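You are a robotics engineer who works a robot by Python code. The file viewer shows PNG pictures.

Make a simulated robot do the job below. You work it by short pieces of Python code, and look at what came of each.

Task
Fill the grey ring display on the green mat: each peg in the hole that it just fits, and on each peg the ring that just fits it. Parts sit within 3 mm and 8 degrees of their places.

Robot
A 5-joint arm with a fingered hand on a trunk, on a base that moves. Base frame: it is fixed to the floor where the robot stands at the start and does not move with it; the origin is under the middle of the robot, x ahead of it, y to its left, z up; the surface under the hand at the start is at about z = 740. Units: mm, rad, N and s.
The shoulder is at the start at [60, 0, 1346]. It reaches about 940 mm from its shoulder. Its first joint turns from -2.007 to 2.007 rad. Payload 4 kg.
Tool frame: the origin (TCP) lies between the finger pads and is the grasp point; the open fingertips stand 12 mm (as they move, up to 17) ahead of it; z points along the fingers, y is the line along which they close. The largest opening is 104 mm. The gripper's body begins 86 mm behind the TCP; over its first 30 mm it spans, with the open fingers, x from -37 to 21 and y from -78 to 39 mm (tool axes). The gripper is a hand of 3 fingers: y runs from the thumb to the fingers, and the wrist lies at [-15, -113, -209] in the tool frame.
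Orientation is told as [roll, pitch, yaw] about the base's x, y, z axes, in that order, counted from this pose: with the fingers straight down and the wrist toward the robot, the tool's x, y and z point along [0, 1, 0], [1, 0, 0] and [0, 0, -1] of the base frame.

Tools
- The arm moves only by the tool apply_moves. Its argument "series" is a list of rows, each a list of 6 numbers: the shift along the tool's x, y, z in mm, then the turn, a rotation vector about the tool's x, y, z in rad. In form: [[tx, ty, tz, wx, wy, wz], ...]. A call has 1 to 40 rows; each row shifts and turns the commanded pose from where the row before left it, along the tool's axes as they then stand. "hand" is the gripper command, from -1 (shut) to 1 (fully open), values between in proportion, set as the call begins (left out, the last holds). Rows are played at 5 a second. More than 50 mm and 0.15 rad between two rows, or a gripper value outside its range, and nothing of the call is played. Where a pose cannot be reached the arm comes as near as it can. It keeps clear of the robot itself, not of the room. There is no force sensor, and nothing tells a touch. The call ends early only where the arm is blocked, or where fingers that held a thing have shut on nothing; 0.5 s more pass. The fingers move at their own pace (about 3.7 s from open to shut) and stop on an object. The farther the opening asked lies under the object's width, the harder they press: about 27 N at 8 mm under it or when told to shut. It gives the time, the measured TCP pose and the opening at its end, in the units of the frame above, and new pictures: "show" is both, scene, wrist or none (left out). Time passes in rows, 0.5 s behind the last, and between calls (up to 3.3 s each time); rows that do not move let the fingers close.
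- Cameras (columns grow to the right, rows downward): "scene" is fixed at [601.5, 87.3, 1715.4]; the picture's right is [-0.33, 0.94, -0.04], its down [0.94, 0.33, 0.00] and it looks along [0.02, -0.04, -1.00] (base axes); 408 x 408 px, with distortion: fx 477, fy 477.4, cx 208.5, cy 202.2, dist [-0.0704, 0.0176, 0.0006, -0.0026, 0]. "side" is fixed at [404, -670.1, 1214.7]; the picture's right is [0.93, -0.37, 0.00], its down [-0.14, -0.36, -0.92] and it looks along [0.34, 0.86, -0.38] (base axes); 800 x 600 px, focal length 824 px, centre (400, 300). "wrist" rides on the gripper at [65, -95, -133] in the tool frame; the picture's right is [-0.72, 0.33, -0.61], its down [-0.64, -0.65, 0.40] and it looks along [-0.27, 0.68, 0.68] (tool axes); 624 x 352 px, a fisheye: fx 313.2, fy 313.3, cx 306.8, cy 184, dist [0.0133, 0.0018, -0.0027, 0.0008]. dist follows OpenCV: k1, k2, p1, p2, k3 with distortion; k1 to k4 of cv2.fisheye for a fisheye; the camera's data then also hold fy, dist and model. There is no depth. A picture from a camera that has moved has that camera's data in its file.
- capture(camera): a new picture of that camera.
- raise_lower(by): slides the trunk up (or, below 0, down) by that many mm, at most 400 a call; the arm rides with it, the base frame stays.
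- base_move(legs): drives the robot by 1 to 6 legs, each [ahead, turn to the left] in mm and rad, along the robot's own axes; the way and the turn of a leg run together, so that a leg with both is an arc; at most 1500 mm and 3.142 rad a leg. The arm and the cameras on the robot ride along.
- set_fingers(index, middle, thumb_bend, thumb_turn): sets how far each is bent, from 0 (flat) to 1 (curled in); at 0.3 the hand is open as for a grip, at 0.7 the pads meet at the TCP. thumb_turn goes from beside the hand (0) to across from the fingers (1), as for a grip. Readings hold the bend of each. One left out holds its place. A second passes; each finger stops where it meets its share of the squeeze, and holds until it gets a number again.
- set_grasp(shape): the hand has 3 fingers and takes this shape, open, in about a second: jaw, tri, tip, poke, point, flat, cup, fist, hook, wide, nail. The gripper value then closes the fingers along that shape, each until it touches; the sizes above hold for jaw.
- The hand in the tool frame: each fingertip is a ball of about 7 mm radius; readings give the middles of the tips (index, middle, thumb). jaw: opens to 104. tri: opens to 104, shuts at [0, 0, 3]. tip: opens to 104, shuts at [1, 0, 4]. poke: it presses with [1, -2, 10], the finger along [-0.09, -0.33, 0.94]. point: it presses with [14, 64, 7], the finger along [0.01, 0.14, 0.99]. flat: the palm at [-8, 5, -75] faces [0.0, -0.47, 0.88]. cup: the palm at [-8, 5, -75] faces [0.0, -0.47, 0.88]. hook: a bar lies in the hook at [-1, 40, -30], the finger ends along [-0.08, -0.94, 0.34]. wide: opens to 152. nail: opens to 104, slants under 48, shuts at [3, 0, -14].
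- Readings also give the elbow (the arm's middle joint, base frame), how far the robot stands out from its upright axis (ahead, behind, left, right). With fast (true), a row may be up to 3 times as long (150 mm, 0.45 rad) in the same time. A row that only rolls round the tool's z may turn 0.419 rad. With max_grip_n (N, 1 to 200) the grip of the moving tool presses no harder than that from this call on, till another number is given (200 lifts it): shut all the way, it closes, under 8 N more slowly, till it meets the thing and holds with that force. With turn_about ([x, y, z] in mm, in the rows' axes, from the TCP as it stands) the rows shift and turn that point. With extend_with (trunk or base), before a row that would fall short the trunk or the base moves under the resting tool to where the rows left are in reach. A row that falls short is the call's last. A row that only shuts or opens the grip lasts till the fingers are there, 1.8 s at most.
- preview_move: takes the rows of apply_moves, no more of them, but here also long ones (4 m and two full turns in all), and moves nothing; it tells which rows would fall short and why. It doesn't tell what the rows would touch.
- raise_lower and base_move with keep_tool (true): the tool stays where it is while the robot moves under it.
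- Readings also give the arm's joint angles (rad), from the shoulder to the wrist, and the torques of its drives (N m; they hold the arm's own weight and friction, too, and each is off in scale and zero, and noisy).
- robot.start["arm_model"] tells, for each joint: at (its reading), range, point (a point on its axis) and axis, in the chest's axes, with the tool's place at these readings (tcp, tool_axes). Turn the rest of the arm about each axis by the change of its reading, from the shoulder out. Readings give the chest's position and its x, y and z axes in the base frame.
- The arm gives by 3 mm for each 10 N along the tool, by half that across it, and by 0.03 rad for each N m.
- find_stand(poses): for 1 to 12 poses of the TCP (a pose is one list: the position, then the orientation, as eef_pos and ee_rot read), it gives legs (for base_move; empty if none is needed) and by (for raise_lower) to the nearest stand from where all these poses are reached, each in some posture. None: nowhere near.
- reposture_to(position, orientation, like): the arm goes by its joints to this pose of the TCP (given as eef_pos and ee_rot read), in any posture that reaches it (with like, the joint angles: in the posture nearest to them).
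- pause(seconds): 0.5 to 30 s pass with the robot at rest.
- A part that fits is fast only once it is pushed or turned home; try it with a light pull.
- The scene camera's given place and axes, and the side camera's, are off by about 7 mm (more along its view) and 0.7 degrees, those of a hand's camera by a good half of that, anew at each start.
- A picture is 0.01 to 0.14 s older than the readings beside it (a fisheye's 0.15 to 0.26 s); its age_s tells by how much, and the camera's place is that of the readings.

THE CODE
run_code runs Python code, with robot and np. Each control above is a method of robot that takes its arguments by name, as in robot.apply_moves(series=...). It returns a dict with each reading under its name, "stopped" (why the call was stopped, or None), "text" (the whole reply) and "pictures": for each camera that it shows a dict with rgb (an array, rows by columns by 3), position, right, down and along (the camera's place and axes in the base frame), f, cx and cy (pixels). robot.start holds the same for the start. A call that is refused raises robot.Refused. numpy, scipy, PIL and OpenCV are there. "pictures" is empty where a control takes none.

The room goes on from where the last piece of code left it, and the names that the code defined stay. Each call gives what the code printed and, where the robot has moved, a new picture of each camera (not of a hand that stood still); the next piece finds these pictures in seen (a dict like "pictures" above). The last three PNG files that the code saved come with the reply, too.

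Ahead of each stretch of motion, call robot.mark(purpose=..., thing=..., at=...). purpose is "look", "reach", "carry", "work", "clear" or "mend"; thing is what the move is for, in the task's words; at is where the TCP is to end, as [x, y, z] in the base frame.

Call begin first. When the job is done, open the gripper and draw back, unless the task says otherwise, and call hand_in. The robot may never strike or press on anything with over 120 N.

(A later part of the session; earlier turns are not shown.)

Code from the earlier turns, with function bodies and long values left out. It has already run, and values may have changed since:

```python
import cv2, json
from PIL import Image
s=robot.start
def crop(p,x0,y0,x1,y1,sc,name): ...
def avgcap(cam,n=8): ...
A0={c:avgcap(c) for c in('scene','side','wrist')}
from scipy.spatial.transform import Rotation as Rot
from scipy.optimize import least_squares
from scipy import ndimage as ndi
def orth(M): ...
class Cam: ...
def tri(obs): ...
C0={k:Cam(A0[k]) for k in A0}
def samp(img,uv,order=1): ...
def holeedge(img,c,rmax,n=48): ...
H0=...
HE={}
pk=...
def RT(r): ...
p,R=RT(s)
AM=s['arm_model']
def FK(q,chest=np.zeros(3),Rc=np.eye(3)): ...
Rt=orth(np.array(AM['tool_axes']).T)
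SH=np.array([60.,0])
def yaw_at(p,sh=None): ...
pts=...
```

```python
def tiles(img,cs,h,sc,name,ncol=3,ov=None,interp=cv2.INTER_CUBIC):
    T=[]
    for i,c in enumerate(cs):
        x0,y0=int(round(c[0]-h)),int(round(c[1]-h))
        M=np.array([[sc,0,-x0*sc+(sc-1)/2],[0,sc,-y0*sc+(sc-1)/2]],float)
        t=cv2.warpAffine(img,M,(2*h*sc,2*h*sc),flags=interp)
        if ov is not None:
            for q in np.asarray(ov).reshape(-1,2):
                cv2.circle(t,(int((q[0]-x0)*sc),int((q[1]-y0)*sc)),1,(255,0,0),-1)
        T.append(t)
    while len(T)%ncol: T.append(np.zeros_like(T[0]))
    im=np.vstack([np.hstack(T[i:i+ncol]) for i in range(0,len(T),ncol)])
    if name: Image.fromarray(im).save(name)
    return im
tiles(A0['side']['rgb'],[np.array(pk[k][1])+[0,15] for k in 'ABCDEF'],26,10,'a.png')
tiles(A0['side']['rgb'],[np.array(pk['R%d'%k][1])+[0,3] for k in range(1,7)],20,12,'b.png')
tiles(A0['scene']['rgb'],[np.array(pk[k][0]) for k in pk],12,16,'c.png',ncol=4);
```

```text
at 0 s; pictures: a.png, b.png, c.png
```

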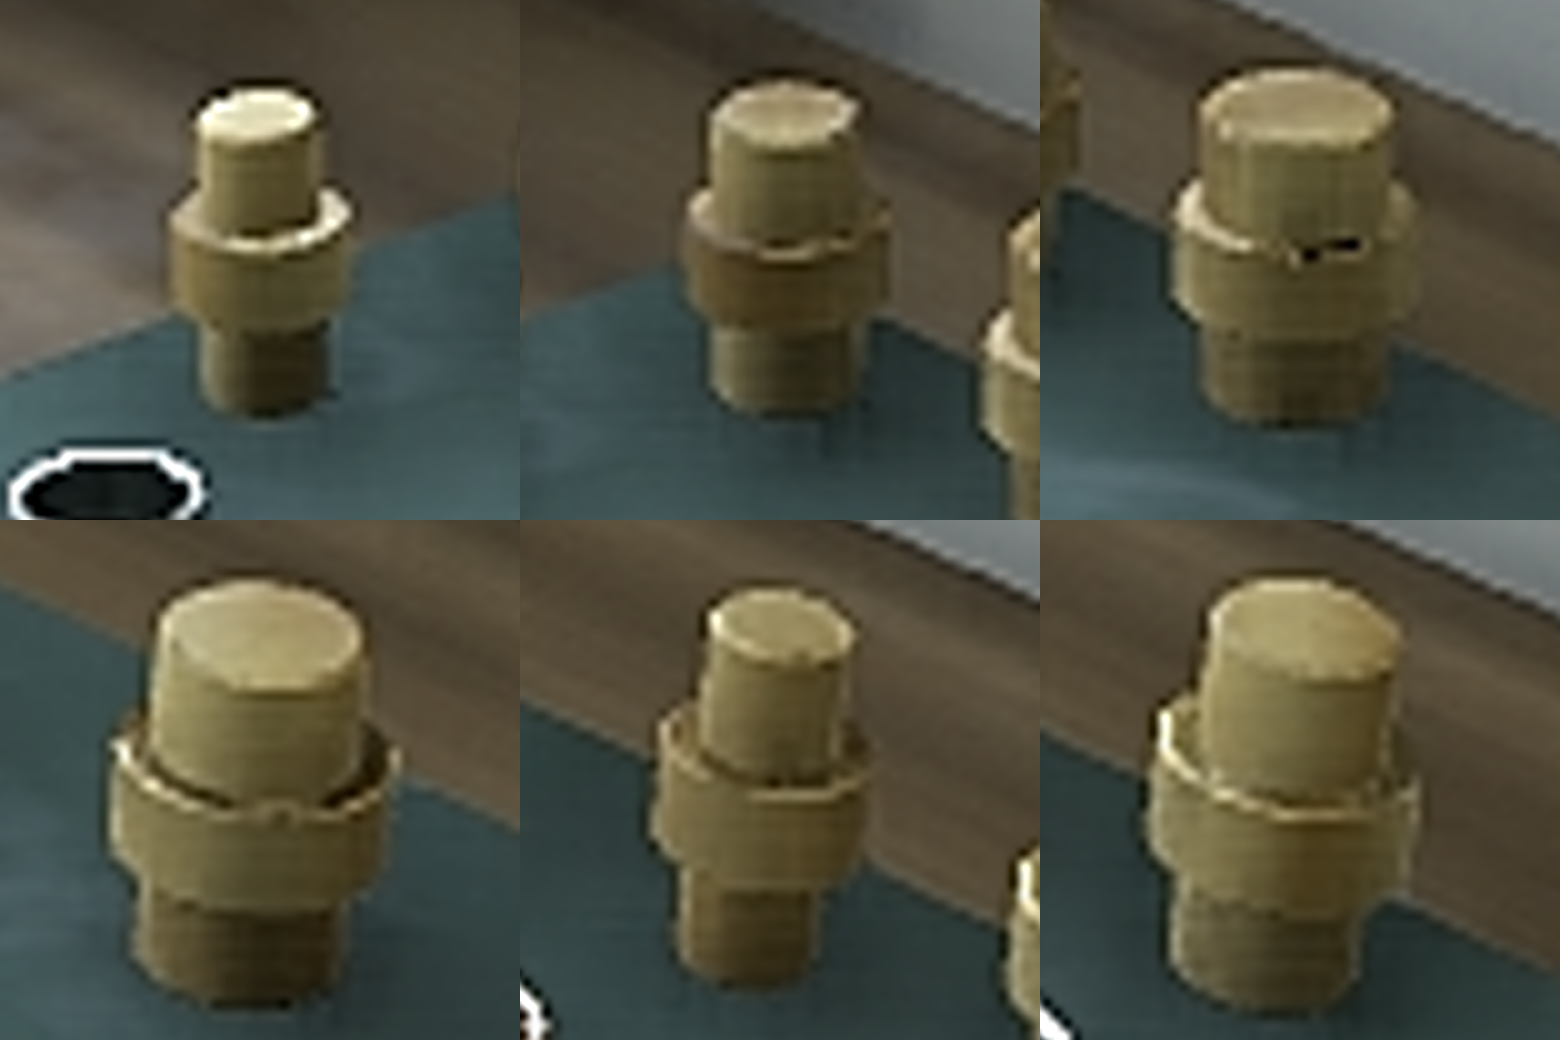

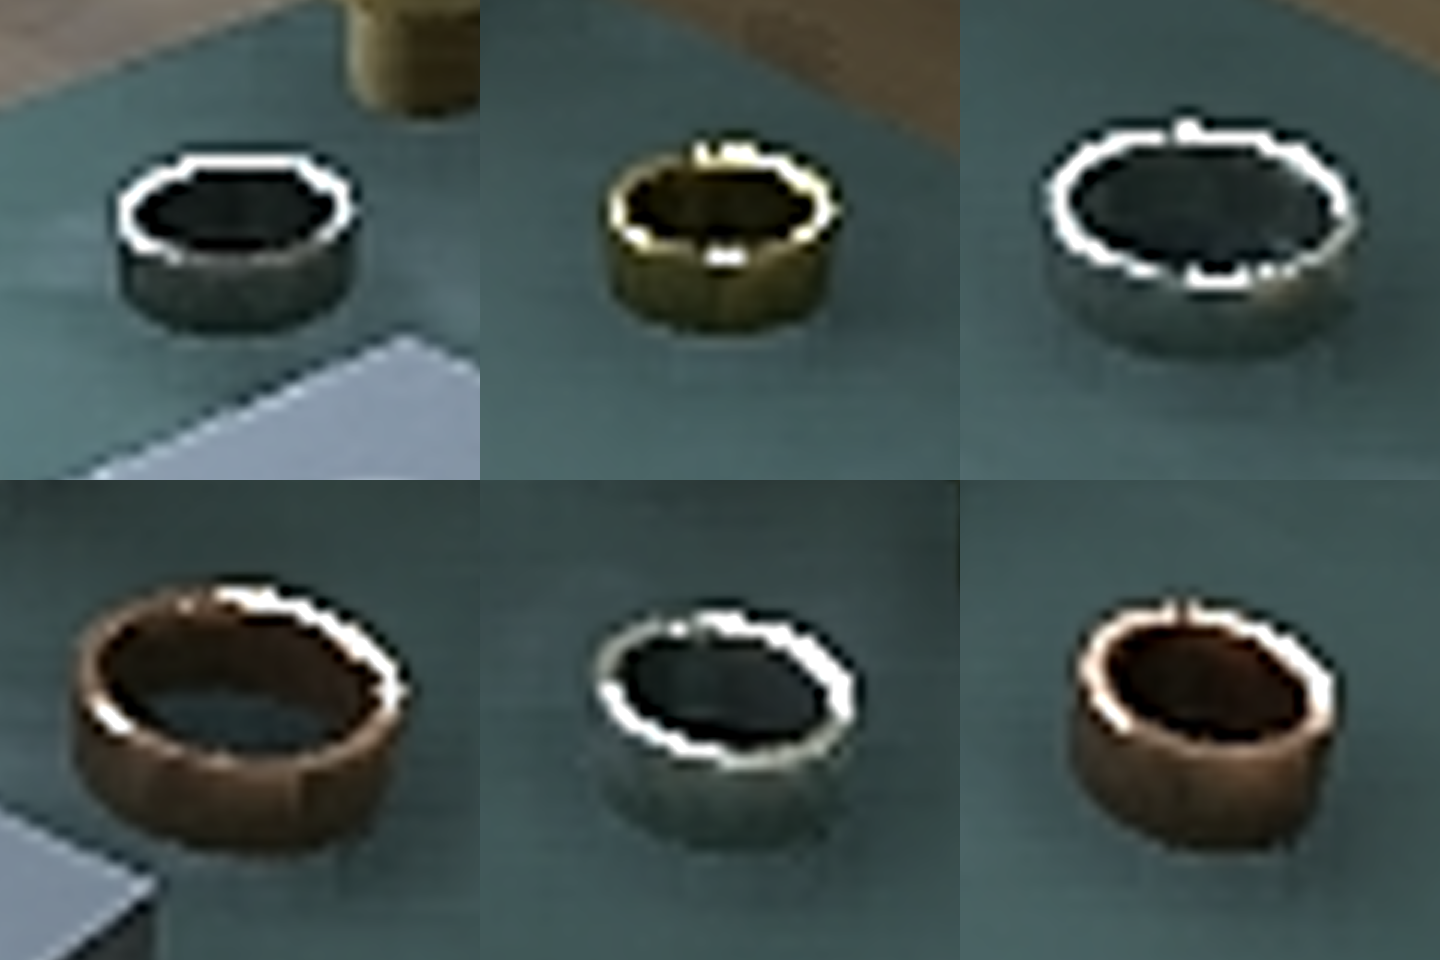

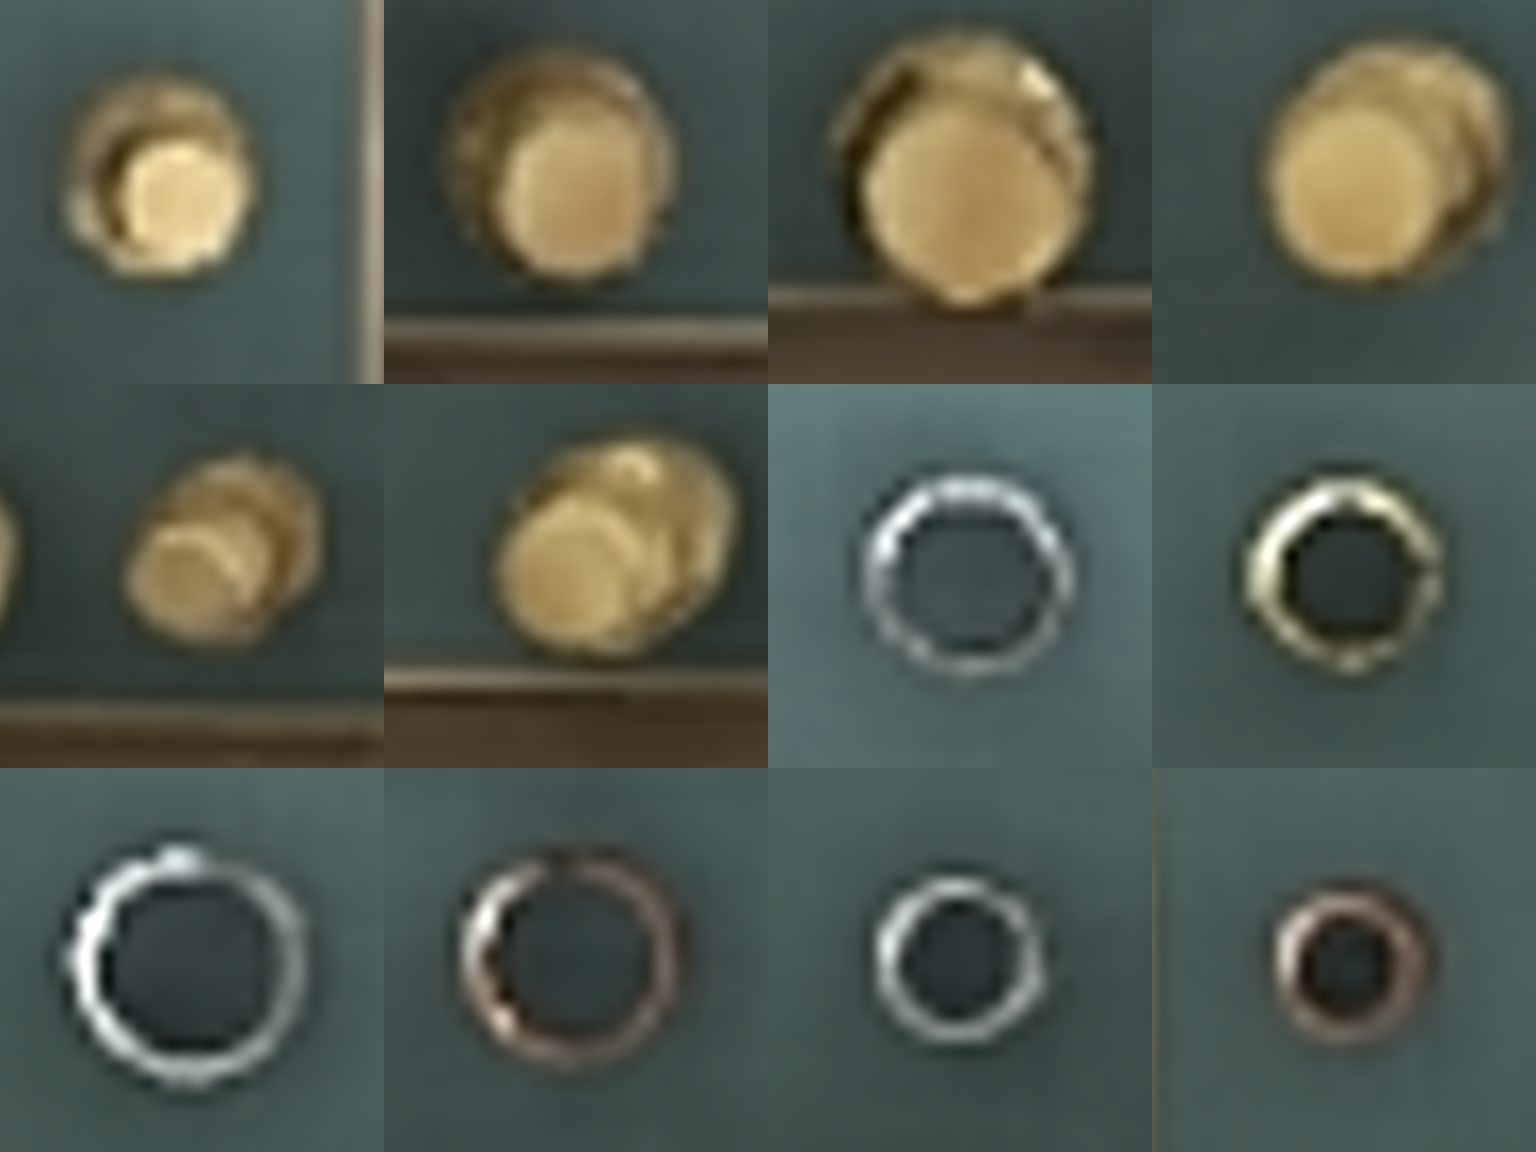

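```python
LOG=[]
def show(r):
    print({k:r.get(k) for k in('stopped','t','eef_pos','ee_rot','finger_gap','fingertips','joint angles','joint torques','chest position','robot x, y, heading')})
def snap(r,tag,n=4,cams=('scene','side','wrist')):
    d={'tag':tag,'r':{k:v for k,v in r.items() if k!='pictures'}}
    for c in cams: d[c]=avgcap(c,n if c=='wrist' else 2)
    LOG.append(d); return d
LOG.append({'tag':'start','r':{k:v for k,v in s.items() if k!='pictures'},**A0})
robot.mark(purpose='reach',thing='22 mm peg',at=[833,-33,786])
r=robot.base_move(legs=[[95,0]]); print(r['text']); snap(r,'base')
r=robot.raise_lower(by=-160); print(r['text']); snap(r,'low');
```

```text
t: 1.4
eef_pos: [547.6, 30.4, 1021.6]
ee_rot: [0.047, -0.496, -0.007]
finger_gap: 103.6
shape: jaw
bend: [0.3, 0.3, 0.3, 0.97]
fingertips: [[6.3, 58.0, 2.7], [-10.8, 59.5, 3.7], [0.0, -59.2, 1.6]]
joint angles: [-0.033, 1.033, 0.0, 2.546, 0.0, -1.583, 0.045]
joint torques: [0.64, -12.78, 0.28, 1.36, -0.04, -0.89, -0.05]
elbow: [464.3, 10.3, 1486.3]
trunk travel left (down, up): [-859.0, 131.0]
robot x, y, heading: [91.6, 0.2, -0.003]
stands out: [517.0, 286.0, 326.0, 326.0]
chest position: [95.7, -0.8, 1346.2]
chest axes: [[1.0, 0.0, -0.0011], [0.0, 1.0, -0.0001], [0.0011, 0.0001, 1.0]]
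t: 3.9
eef_pos: [546.2, 29.7, 862.3]
ee_rot: [0.047, -0.499, -0.006]
finger_gap: 103.6
shape: jaw
bend: [0.3, 0.3, 0.3, 0.97]
fingertips: [[6.3, 58.0, 2.7], [-10.8, 59.5, 3.7], [0.0, -59.2, 1.6]]
joint angles: [-0.035, 1.031, 0.0, 2.548, 0.0, -1.583, 0.045]
joint torques: [0.72, -12.6, 0.37, 1.01, -0.06, -1.04, -0.08]
elbow: [463.0, 9.0, 1328.3]
trunk travel left (down, up): [-699.0, 291.0]
robot x, y, heading: [91.5, 0.2, -0.003]
stands out: [516.0, 286.0, 326.0, 326.0]
chest position: [93.2, 0.7, 1185.5]
chest axes: [[1.0, 0.0, -0.0001], [0.0, 1.0, -0.0001], [0.0001, 0.0001, 1.0]]
at 4 s; pictures: scene, wrist, side
```

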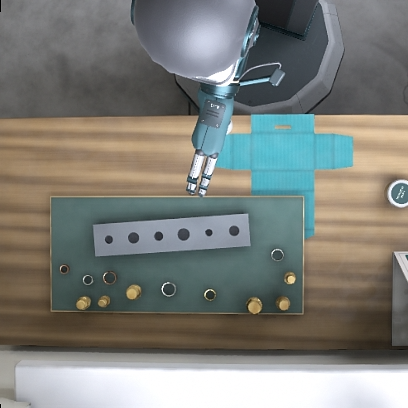

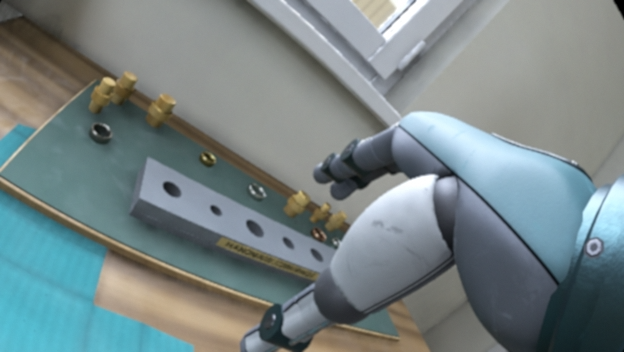

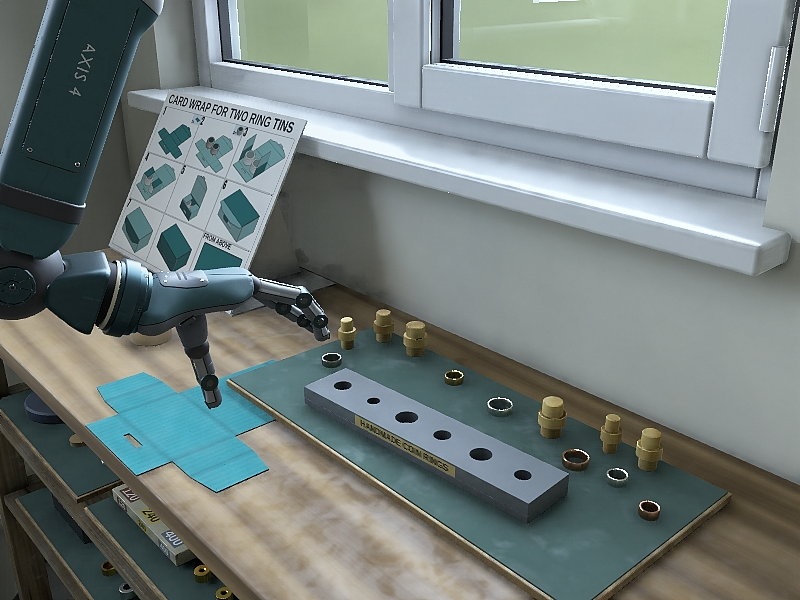

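```python
for d in LOG:
    p,R=RT(d['r']); c=Cam(d['wrist']); print(d['tag'],p,c.pos,(c.pos-p)@R,Rot.from_matrix(R.T@c.R).as_rotvec().round(4).tolist())
SH=np.array([154.,0.])
R00=np.array([[0,1,0],[1,0,0],[0,0,-1.]]).T
AX=np.array([0,0.6018,0.7986]); WR=np.array([-15.08,-113.47,-209.27])
def Rof(p,pitch=0.,roll=0.):
    # orientation on the 5-joint manifold for a TCP position
    Rl=Rot.from_rotvec([0,pitch,0]).as_matrix()@R00@Rot.from_rotvec(AX*roll).as_matrix()
    lat=-(Rl@WR)[1]; d=np.array(p[:2])-SH
    yaw=np.arctan2(d[1],d[0])-np.arcsin(lat/np.hypot(*d))
    return Rot.from_rotvec([0,0,yaw]).as_matrix()@Rl
pc=np.array([547.,29.9,862.])
f=least_squares(lambda v:Rot.from_matrix(Rof(pc,*v).T@Rt).as_rotvec(),[0,0]); print(f.x.tolist(),f.fun.tolist())
CMD={'v':np.r_[pc,f.x],'R':Rt.copy()}
def rows_for(V):
    p=CMD['v'][:3];R=CMD['R'];rows=[]
    for v in V:
        Rn=Rof(v[:3],v[3],v[4]); rows.append(np.r_[R.T@(v[:3]-p),Rot.from_matrix(R.T@Rn).as_rotvec()].tolist()); p=v[:3];R=Rn
    return rows,R
def v5(v):
    v=np.array(v,float); return v if len(v)==5 else np.r_[v,CMD['v'][3:]]
def line(b,n,a=None,ease=True):
    a=CMD['v'] if a is None else v5(a); b=v5(b); t=np.arange(1,n+1)/n
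    if ease: t=.5*t+.5*(3*t*t-2*t**3)
    return [a+(b-a)*x for x in t]
def play(V,**kw):
    rows,R=rows_for(V)
    r=robot.apply_moves(series=rows,**kw)
    CMD['v']=np.array(V[-1]);CMD['R']=R
    r['cmd']=CMD['v'].copy()
    p,Rm=RT(r)
    print('t',r['t'],'stopped',r['stopped'],'cmd',CMD['v'][:3],'meas',p,'err',p-CMD['v'][:3],'rot err(tool,mrad)',1000*Rot.from_matrix(R.T@Rm).as_rotvec(),'gap',r['finger_gap'],'tips',r['fingertips'],'tq',r['joint torques'],'chest z',r['chest position'][2])
    if r['stopped']: print(r['text'])
    return r
V=line([720,0,850,0,0],8)+line([833,-33,815,0,0],6,a=[720,0,850,0,0])+line([890,-120,785,0,0],6,a=[833,-33,815,0,0])+line([842,-184,755,0,0],6,a=[890,-120,785,0,0])
print(robot.preview_move(series=rows_for(V)[0])['text'])
```

```text
start [ 454.    30.  1021.3] [ 305.4   88.4 1094.9] [  63.67  -96.02 -132.8 ] [-0.6806, 0.8399, 2.3425]
base [ 547.6   30.4 1021.6] [ 401.5   88.6 1095.7] [  63.45  -93.58 -132.06] [-0.6794, 0.8391, 2.3434]
low [546.2  29.7 862.3] [399.9  88.7 935.6] [  64.38  -93.69 -131.66] [-0.6781, 0.8337, 2.3451]
[-0.4990038524303476, 0.04488652531952363] [1.0825793851681786e-05, 0.00020370685722740045, -0.00013017489758724822]
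every row is in reach
fingertips at the last pose, as now bent (base frame): [[899.0, -195.0, 752.0], [895.0, -211.0, 751.0], [785.0, -168.0, 753.0]]
at 4 s; pictures: scene, wrist, side
```

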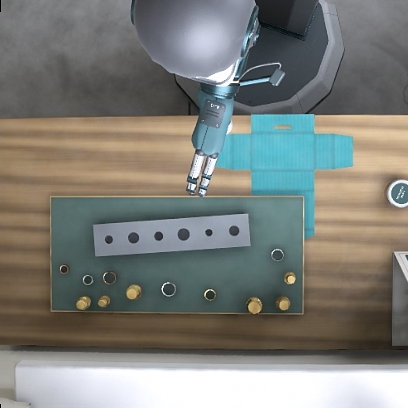

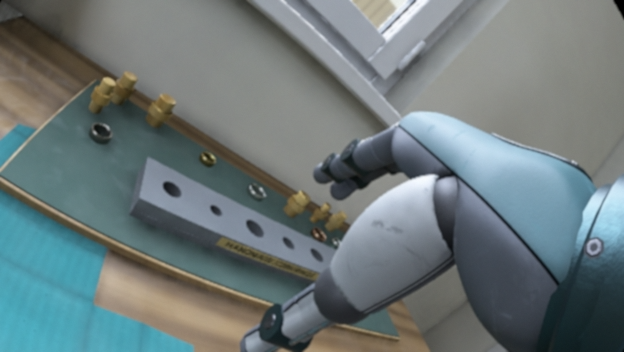

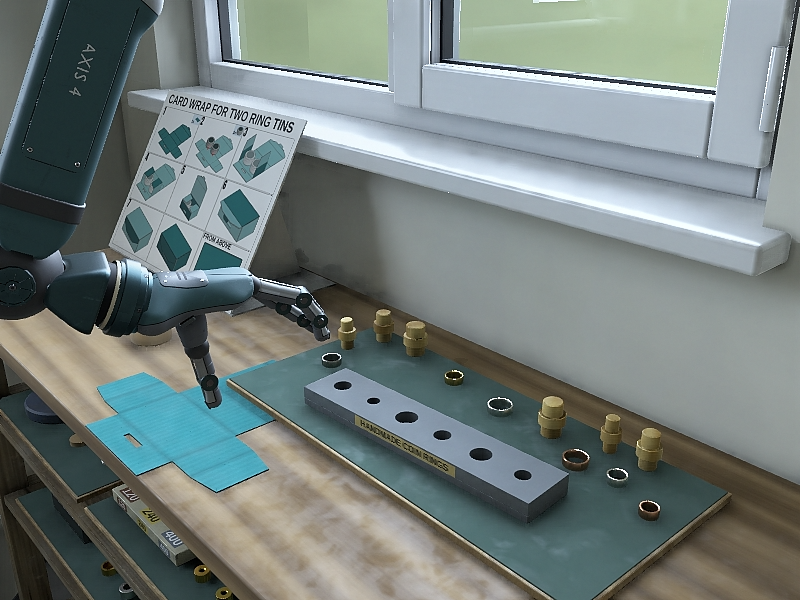

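```python
def hv(g): return 2*g/104-1
robot.mark(purpose='reach',thing='22 mm peg',at=[833,-33,786])
r=play(line([715,-7,833,0,0],8),hand=hv(42)); d=snap(r,'over'); print(r['text'])
crop(d['wrist'],0,0,624,352,2.5,'a.png')
crop(d['side'],300,200,560,480,4,'b.png')
```

```text
t 5.9 stopped None cmd [715.  -7. 833.] meas [714.3  -7.  833.3] err [-0.7  0.   0.3] rot err(tool,mrad) [3.   0.   0.64] gap 41.9 tips [[5.4, 27.7, 4.6], [-10.9, 28.3, 3.7], [-0.6, -29.2, 2.8]] tq [0.47, -16.9, 0.47, -4.46, 0.0, -0.65, -0.19] chest z 1185.5
t: 5.9
eef_pos: [714.3, -7.0, 833.3]
ee_rot: [0.0, 0.003, -0.04]
finger_gap: 41.9
shape: jaw
bend: [0.54, 0.54, 0.54, 1.0]
fingertips: [[5.4, 27.7, 4.6], [-10.9, 28.3, 3.7], [-0.6, -29.2, 2.8]]
joint angles: [0.04, 0.913, 0.0, 1.88, 0.0, -0.291, -0.002]
joint torques: [0.47, -16.9, 0.47, -4.46, 0.0, -0.65, -0.19]
elbow: [441.2, -10.4, 1361.9]
joints allow a turn about the tool's z of: [0.0, 0.0]
trunk travel left (down, up): [-699.0, 291.0]
robot x, y, heading: [91.5, 0.2, -0.003]
stands out: [685.0, 286.0, 326.0, 326.0]
chest position: [93.5, 0.6, 1185.5]
chest axes: [[1.0, 0.0, -0.0003], [0.0, 1.0, 0.0], [0.0003, 0.0, 1.0]]
at 6 s; pictures: scene, wrist, side, a.png, b.png
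```

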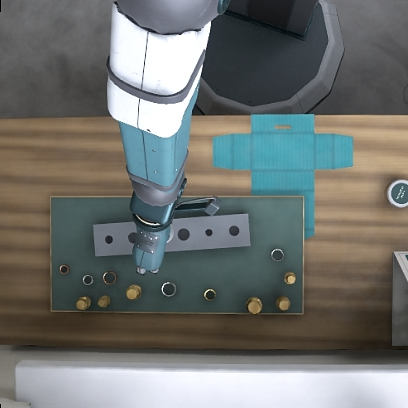

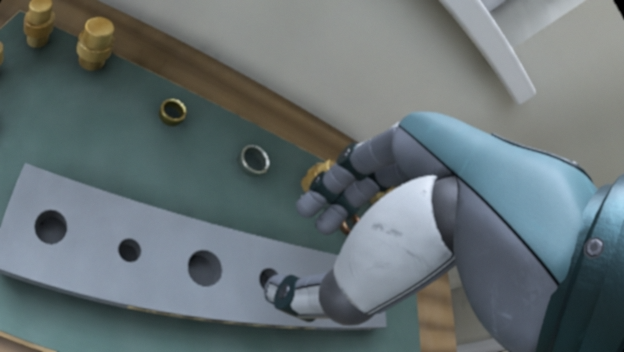

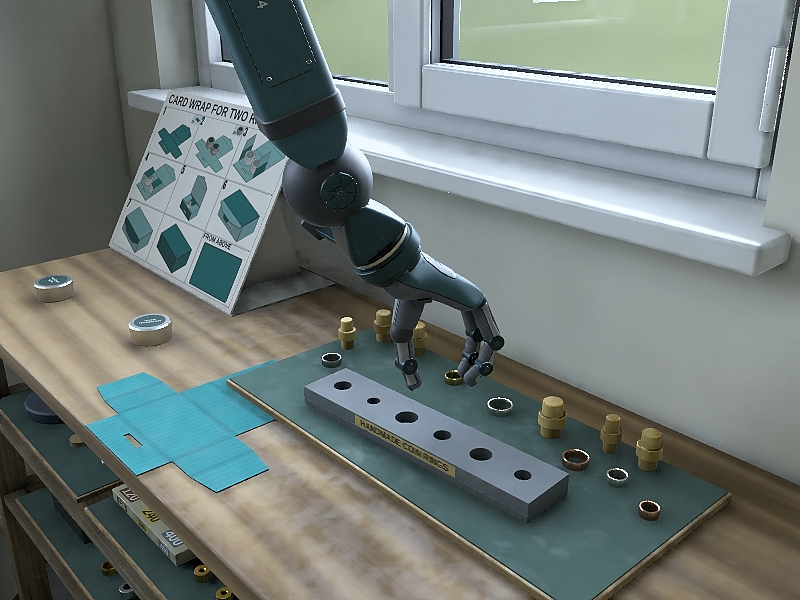

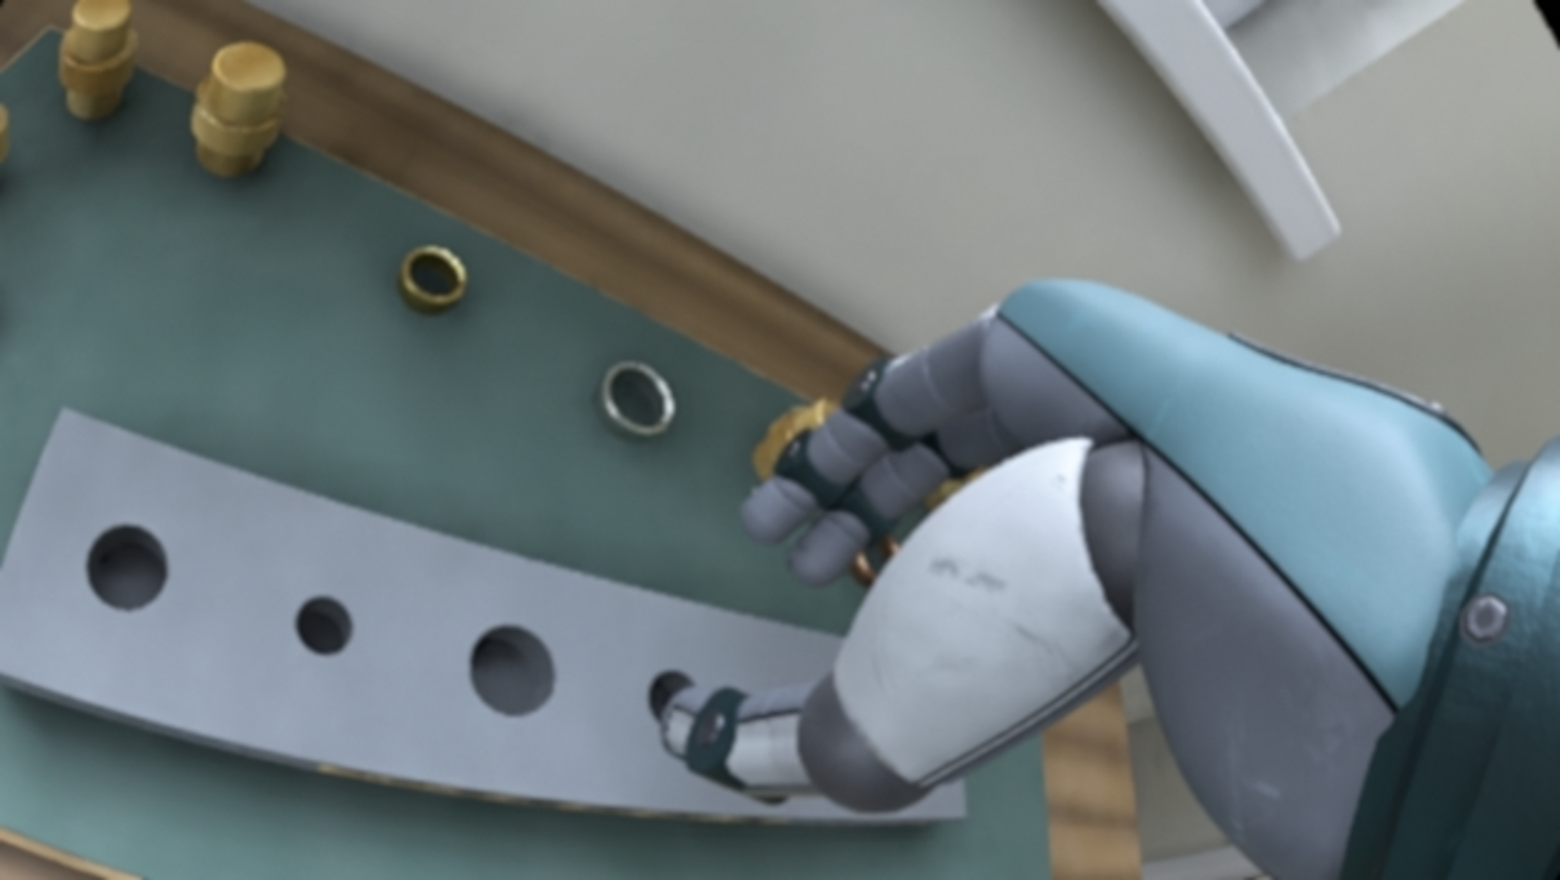

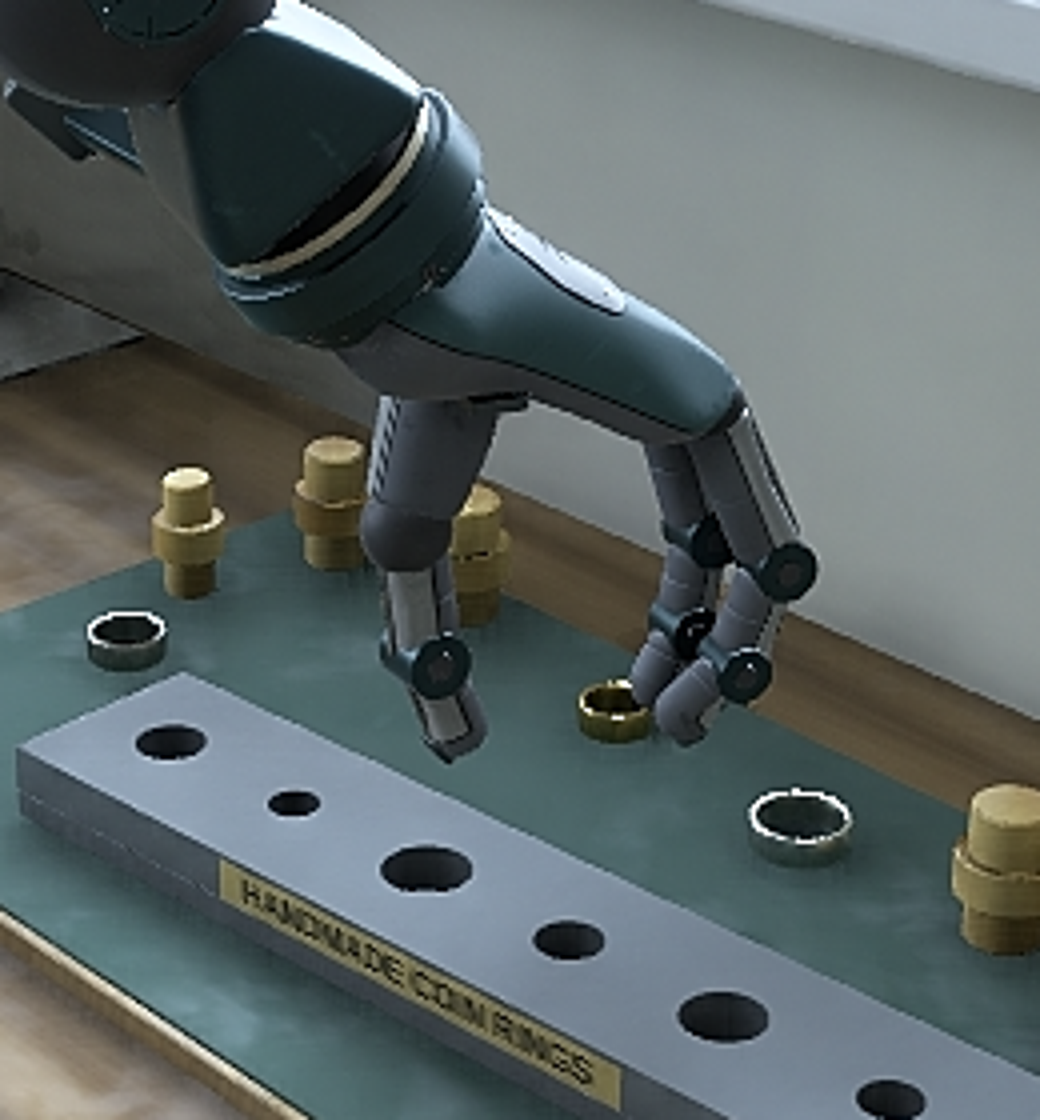

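```python
W={}  # model parameters
W['side']=np.zeros(6);W['scene']=np.zeros(6);W['wrist']=np.zeros(6)
W['fs']=np.zeros(3); W['wc']=np.zeros(2)
WCP=np.array([64.6,-94.8,-132.7]); WCR=Rot.from_rotvec([-0.6794,0.8376,2.3437]).as_matrix()
W['disp']=np.array([701.3,0.,771.,np.arctan2(229.85,-100.4),50.,155.,31.5])
HD=[16,22,18,24,14,20]; W['hr']=np.array(HD)/2.+.2
PD={'A':16,'B':20,'C':24,'D':22,'E':14,'F':18}; RD={'R1':20,'R2':18,'R3':24,'R4':22,'R5':16,'R6':14}
W['zm']=np.array([748.5]); W['ps']=np.array([-.2,3.3,-.2,15.,25.,40.,-.6])  # shank dr, collar dr, top dr, z1,z2,z3, top-face dr
W['rs']=np.array([1.3,10.,2.3])
for k in pk: W[k]=tri([(C0['scene'],pk[k][0]),(C0['side'],pk[k][1])])[0][:2]
def hole(i,W=W):
    d=W['disp']; return np.array([d[0]+(i-2.5)*d[4]*np.cos(d[3]),d[1]+(i-2.5)*d[4]*np.sin(d[3]),d[2]])
def pose0(j):
    d=LOG[j]
    if 'p0' not in d: d['p0']=RT(d['r'])
    return d['p0']
def pose(j,W=W):
    p,R=pose0(j); v=W.get('T%d'%j)
    if v is None: return p,R
    return p+v[:3],Rot.from_rotvec(v[3:]*1e-3).as_matrix()@R
SC6=np.array([1,1,1,1e-3,1e-3,1e-3])
def cam(name,j=0,W=W):
    if name=='wrist':
        p,R=pose(j,W); c=Cam(A0['wrist'],p+R@WCP,R@WCR).adj(W['wrist']*SC6); c.cx+=W['wc'][0]; c.cy+=W['wc'][1]
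    else: c=C0[name].adj(W[name]*SC6)
    g=1+W['fs'][('scene','side','wrist').index(name)]*1e-3; c.f*=g;c.fy*=g
    return c
def solve(free,resf,pri,loss='soft_l1',fs=1.,W=W):
    x0=np.concatenate([W[k] for k in free]); idx=np.cumsum([0]+[len(W[k]) for k in free])
    def un(x):
        Q=dict(W)
        for i,k in enumerate(free): Q[k]=x[idx[i]:idx[i+1]]
        return Q
    def F(x):
        Q=un(x); r=resf(Q)
        if loss: r=np.sign(r)*fs*np.sqrt(np.log1p((r/fs)**2))
        return np.concatenate([r]+[(Q[k]-m)/sg for k,(m,sg) in pri.items() if k in free])
    f=least_squares(F,x0,x_scale='jac',diff_step=None,max_nfev=40); Q=un(f.x)
    for k in free: W[k]=Q[k].copy()
    sd=np.sqrt(np.diag(np.linalg.pinv(f.jac.T@f.jac)))
    return {k:sd[idx[i]:idx[i+1]] for i,k in enumerate(free)}
PRI={'side':(0,np.array([5,5,8,9,9,9.])),'scene':(0,np.array([5,5,8,9,9,9.])),'wrist':(0,np.array([3,3,4,5,5,5.])),'fs':(0,np.array([3,3,3.])),'wc':(0,np.array([.7,.7]))}
def addT(j):
    W.setdefault('T%d'%j,np.zeros(6)); PRI['T%d'%j]=(0,np.array([.5,.5,.5,2,2,2]))
for j in range(len(LOG)): addT(j)
# point observations for a first fit
PO=[]
for k in C0:
    for i in range(6): PO.append((k,0,lambda Q,i=i:hole(i,Q),np.array(HE[k][i][1][0]),.2))
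for i,c,rm in[(5,(50.8,227),22),(4,(129.6,250),17),(3,(205,268),24)]:
    PO.append(('wrist',3,lambda Q,i=i:hole(i,Q),np.array(c),.7))
for i,c in[(5,(172,189)),(4,(215.5,210)),(3,(254.5,228)),(2,(288,243)),(1,(318,255.5))]:
    PO.append(('wrist',2,lambda Q,i=i:hole(i,Q),np.array(c),.7))
for k,v in pk.items():
    for n,uv in zip(('scene','side','wrist'),v):
        PO.append((n,0,lambda Q,k=k:np.r_[Q[k],Q['zm'][0]+(40 if k in PD else 10)],np.array(uv),.5))
for k,uv in[('C',(249/2.5,66/2.5)),('R2',(435/2.5,273/2.5)),('R3',(639/2.5,398/2.5))]:
    PO.append(('wrist',3,lambda Q,k=k:np.r_[Q[k],Q['zm'][0]+(40 if k in PD else 10)],np.array(uv),.7))
def tip(j,i,Q=W):
    p,R=pose(j,Q); return p+R@np.array(LOG[j]['r']['fingertips'][i])
def rp(Q): 
    cs={}
    out=[]
    for n,j,f,uv,sg in PO:
        if (n,j) not in cs: cs[n,j]=cam(n,j,Q)
        out.append((cs[n,j].proj(f(Q))-uv)/sg)
    return np.concatenate(out)
PRI['disp']=(W['disp'].copy(),np.array([50,50,50,1,2,5,5]))
sd=solve(['side','scene','wrist','fs','wc','disp','zm']+list(pk)+['T0','T2','T3'],rp,PRI,fs=2)
for k in sd: print(k,W[k],sd[k])
print(np.sqrt(np.mean(rp(W)**2)))
def ball(c,X,rad=7,n=40):
    d=X-c.pos; d/=np.linalg.norm(d); a=np.cross(d,[0.1,0.1,1]);a/=np.linalg.norm(a);b=np.cross(d,a); t=np.linspace(0,2*np.pi,n,endpoint=False)[:,None]
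    return c.proj(X+rad*(a*np.cos(t)+b*np.sin(t)))
ims=[]
for n,j,h,sc in[('side',0,15,12),('side',2,15,12),('side',3,15,12),('wrist',3,30,6)]:
    c=cam(n,j); ims.append(tiles(LOG[j][n]['rgb'],[c.proj(tip(j,i)) for i in range(3)],h,sc,None,ncol=1,ov=[ball(c,tip(j,i)) for i in range(3)]))
Image.fromarray(np.hstack(ims)).save('a.png')
```

```text
side [ 1.94  0.95 -6.67 -1.11  4.74  5.5 ] [3.19 3.07 4.47 3.16 3.34 2.78]
scene [-0.8  -0.13  0.73  0.39 -2.9   3.35] [4.1  4.21 4.79 4.61 4.5  3.39]
wrist [-3.47  1.87  1.86  0.76  4.74 -4.4 ] [2.42 2.34 2.17 3.24 3.14 2.81]
fs [ 0.03 -0.45  1.26] [2.87 2.84 2.69]
wc [-0.25 -0.04] [0.66 0.66]
disp [704.05  -3.61 768.78   1.98  50.32 155.    31.5 ] [1.94 2.79 1.93 0.   0.19 5.   5.  ]
zm [746.23] [2.12]
A [705.21 247.19] [2.29 3.11]
B [758.03 250.82] [2.37 3.18]
C [780.89 197.61] [2.27 3.1 ]
D [836.76 -36.97] [2.23 2.95]
E [875.18 -88.12] [2.32 2.98]
F [ 892.59 -126.67] [2.38 3.01]
R1 [671.95 210.14] [2.2  3.02]
R2 [792.67 108.79] [2.16 2.96]
R3 [809.52  26.28] [2.14 2.91]
R4 [828.96 -95.66] [2.19 2.95]
R5 [ 848.7  -136.41] [2.24 2.98]
R6 [ 844.71 -190.15] [2.26 3.  ]
T0 [ 0.09 -0.05  0.13 -0.93 -0.33 -0.78] [0.47 0.45 0.47 1.7  1.74 1.68]
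T2 [ 0.14 -0.19 -0.12 -0.17  0.12  0.32] [0.48 0.41 0.46 1.89 1.91 1.85]
T3 [-0.24  0.28 -0.    0.07 -0.43  0.12] [0.49 0.44 0.49 1.91 1.95 1.79]
0.505042120256892
at 6 s; pictures: a.png
```

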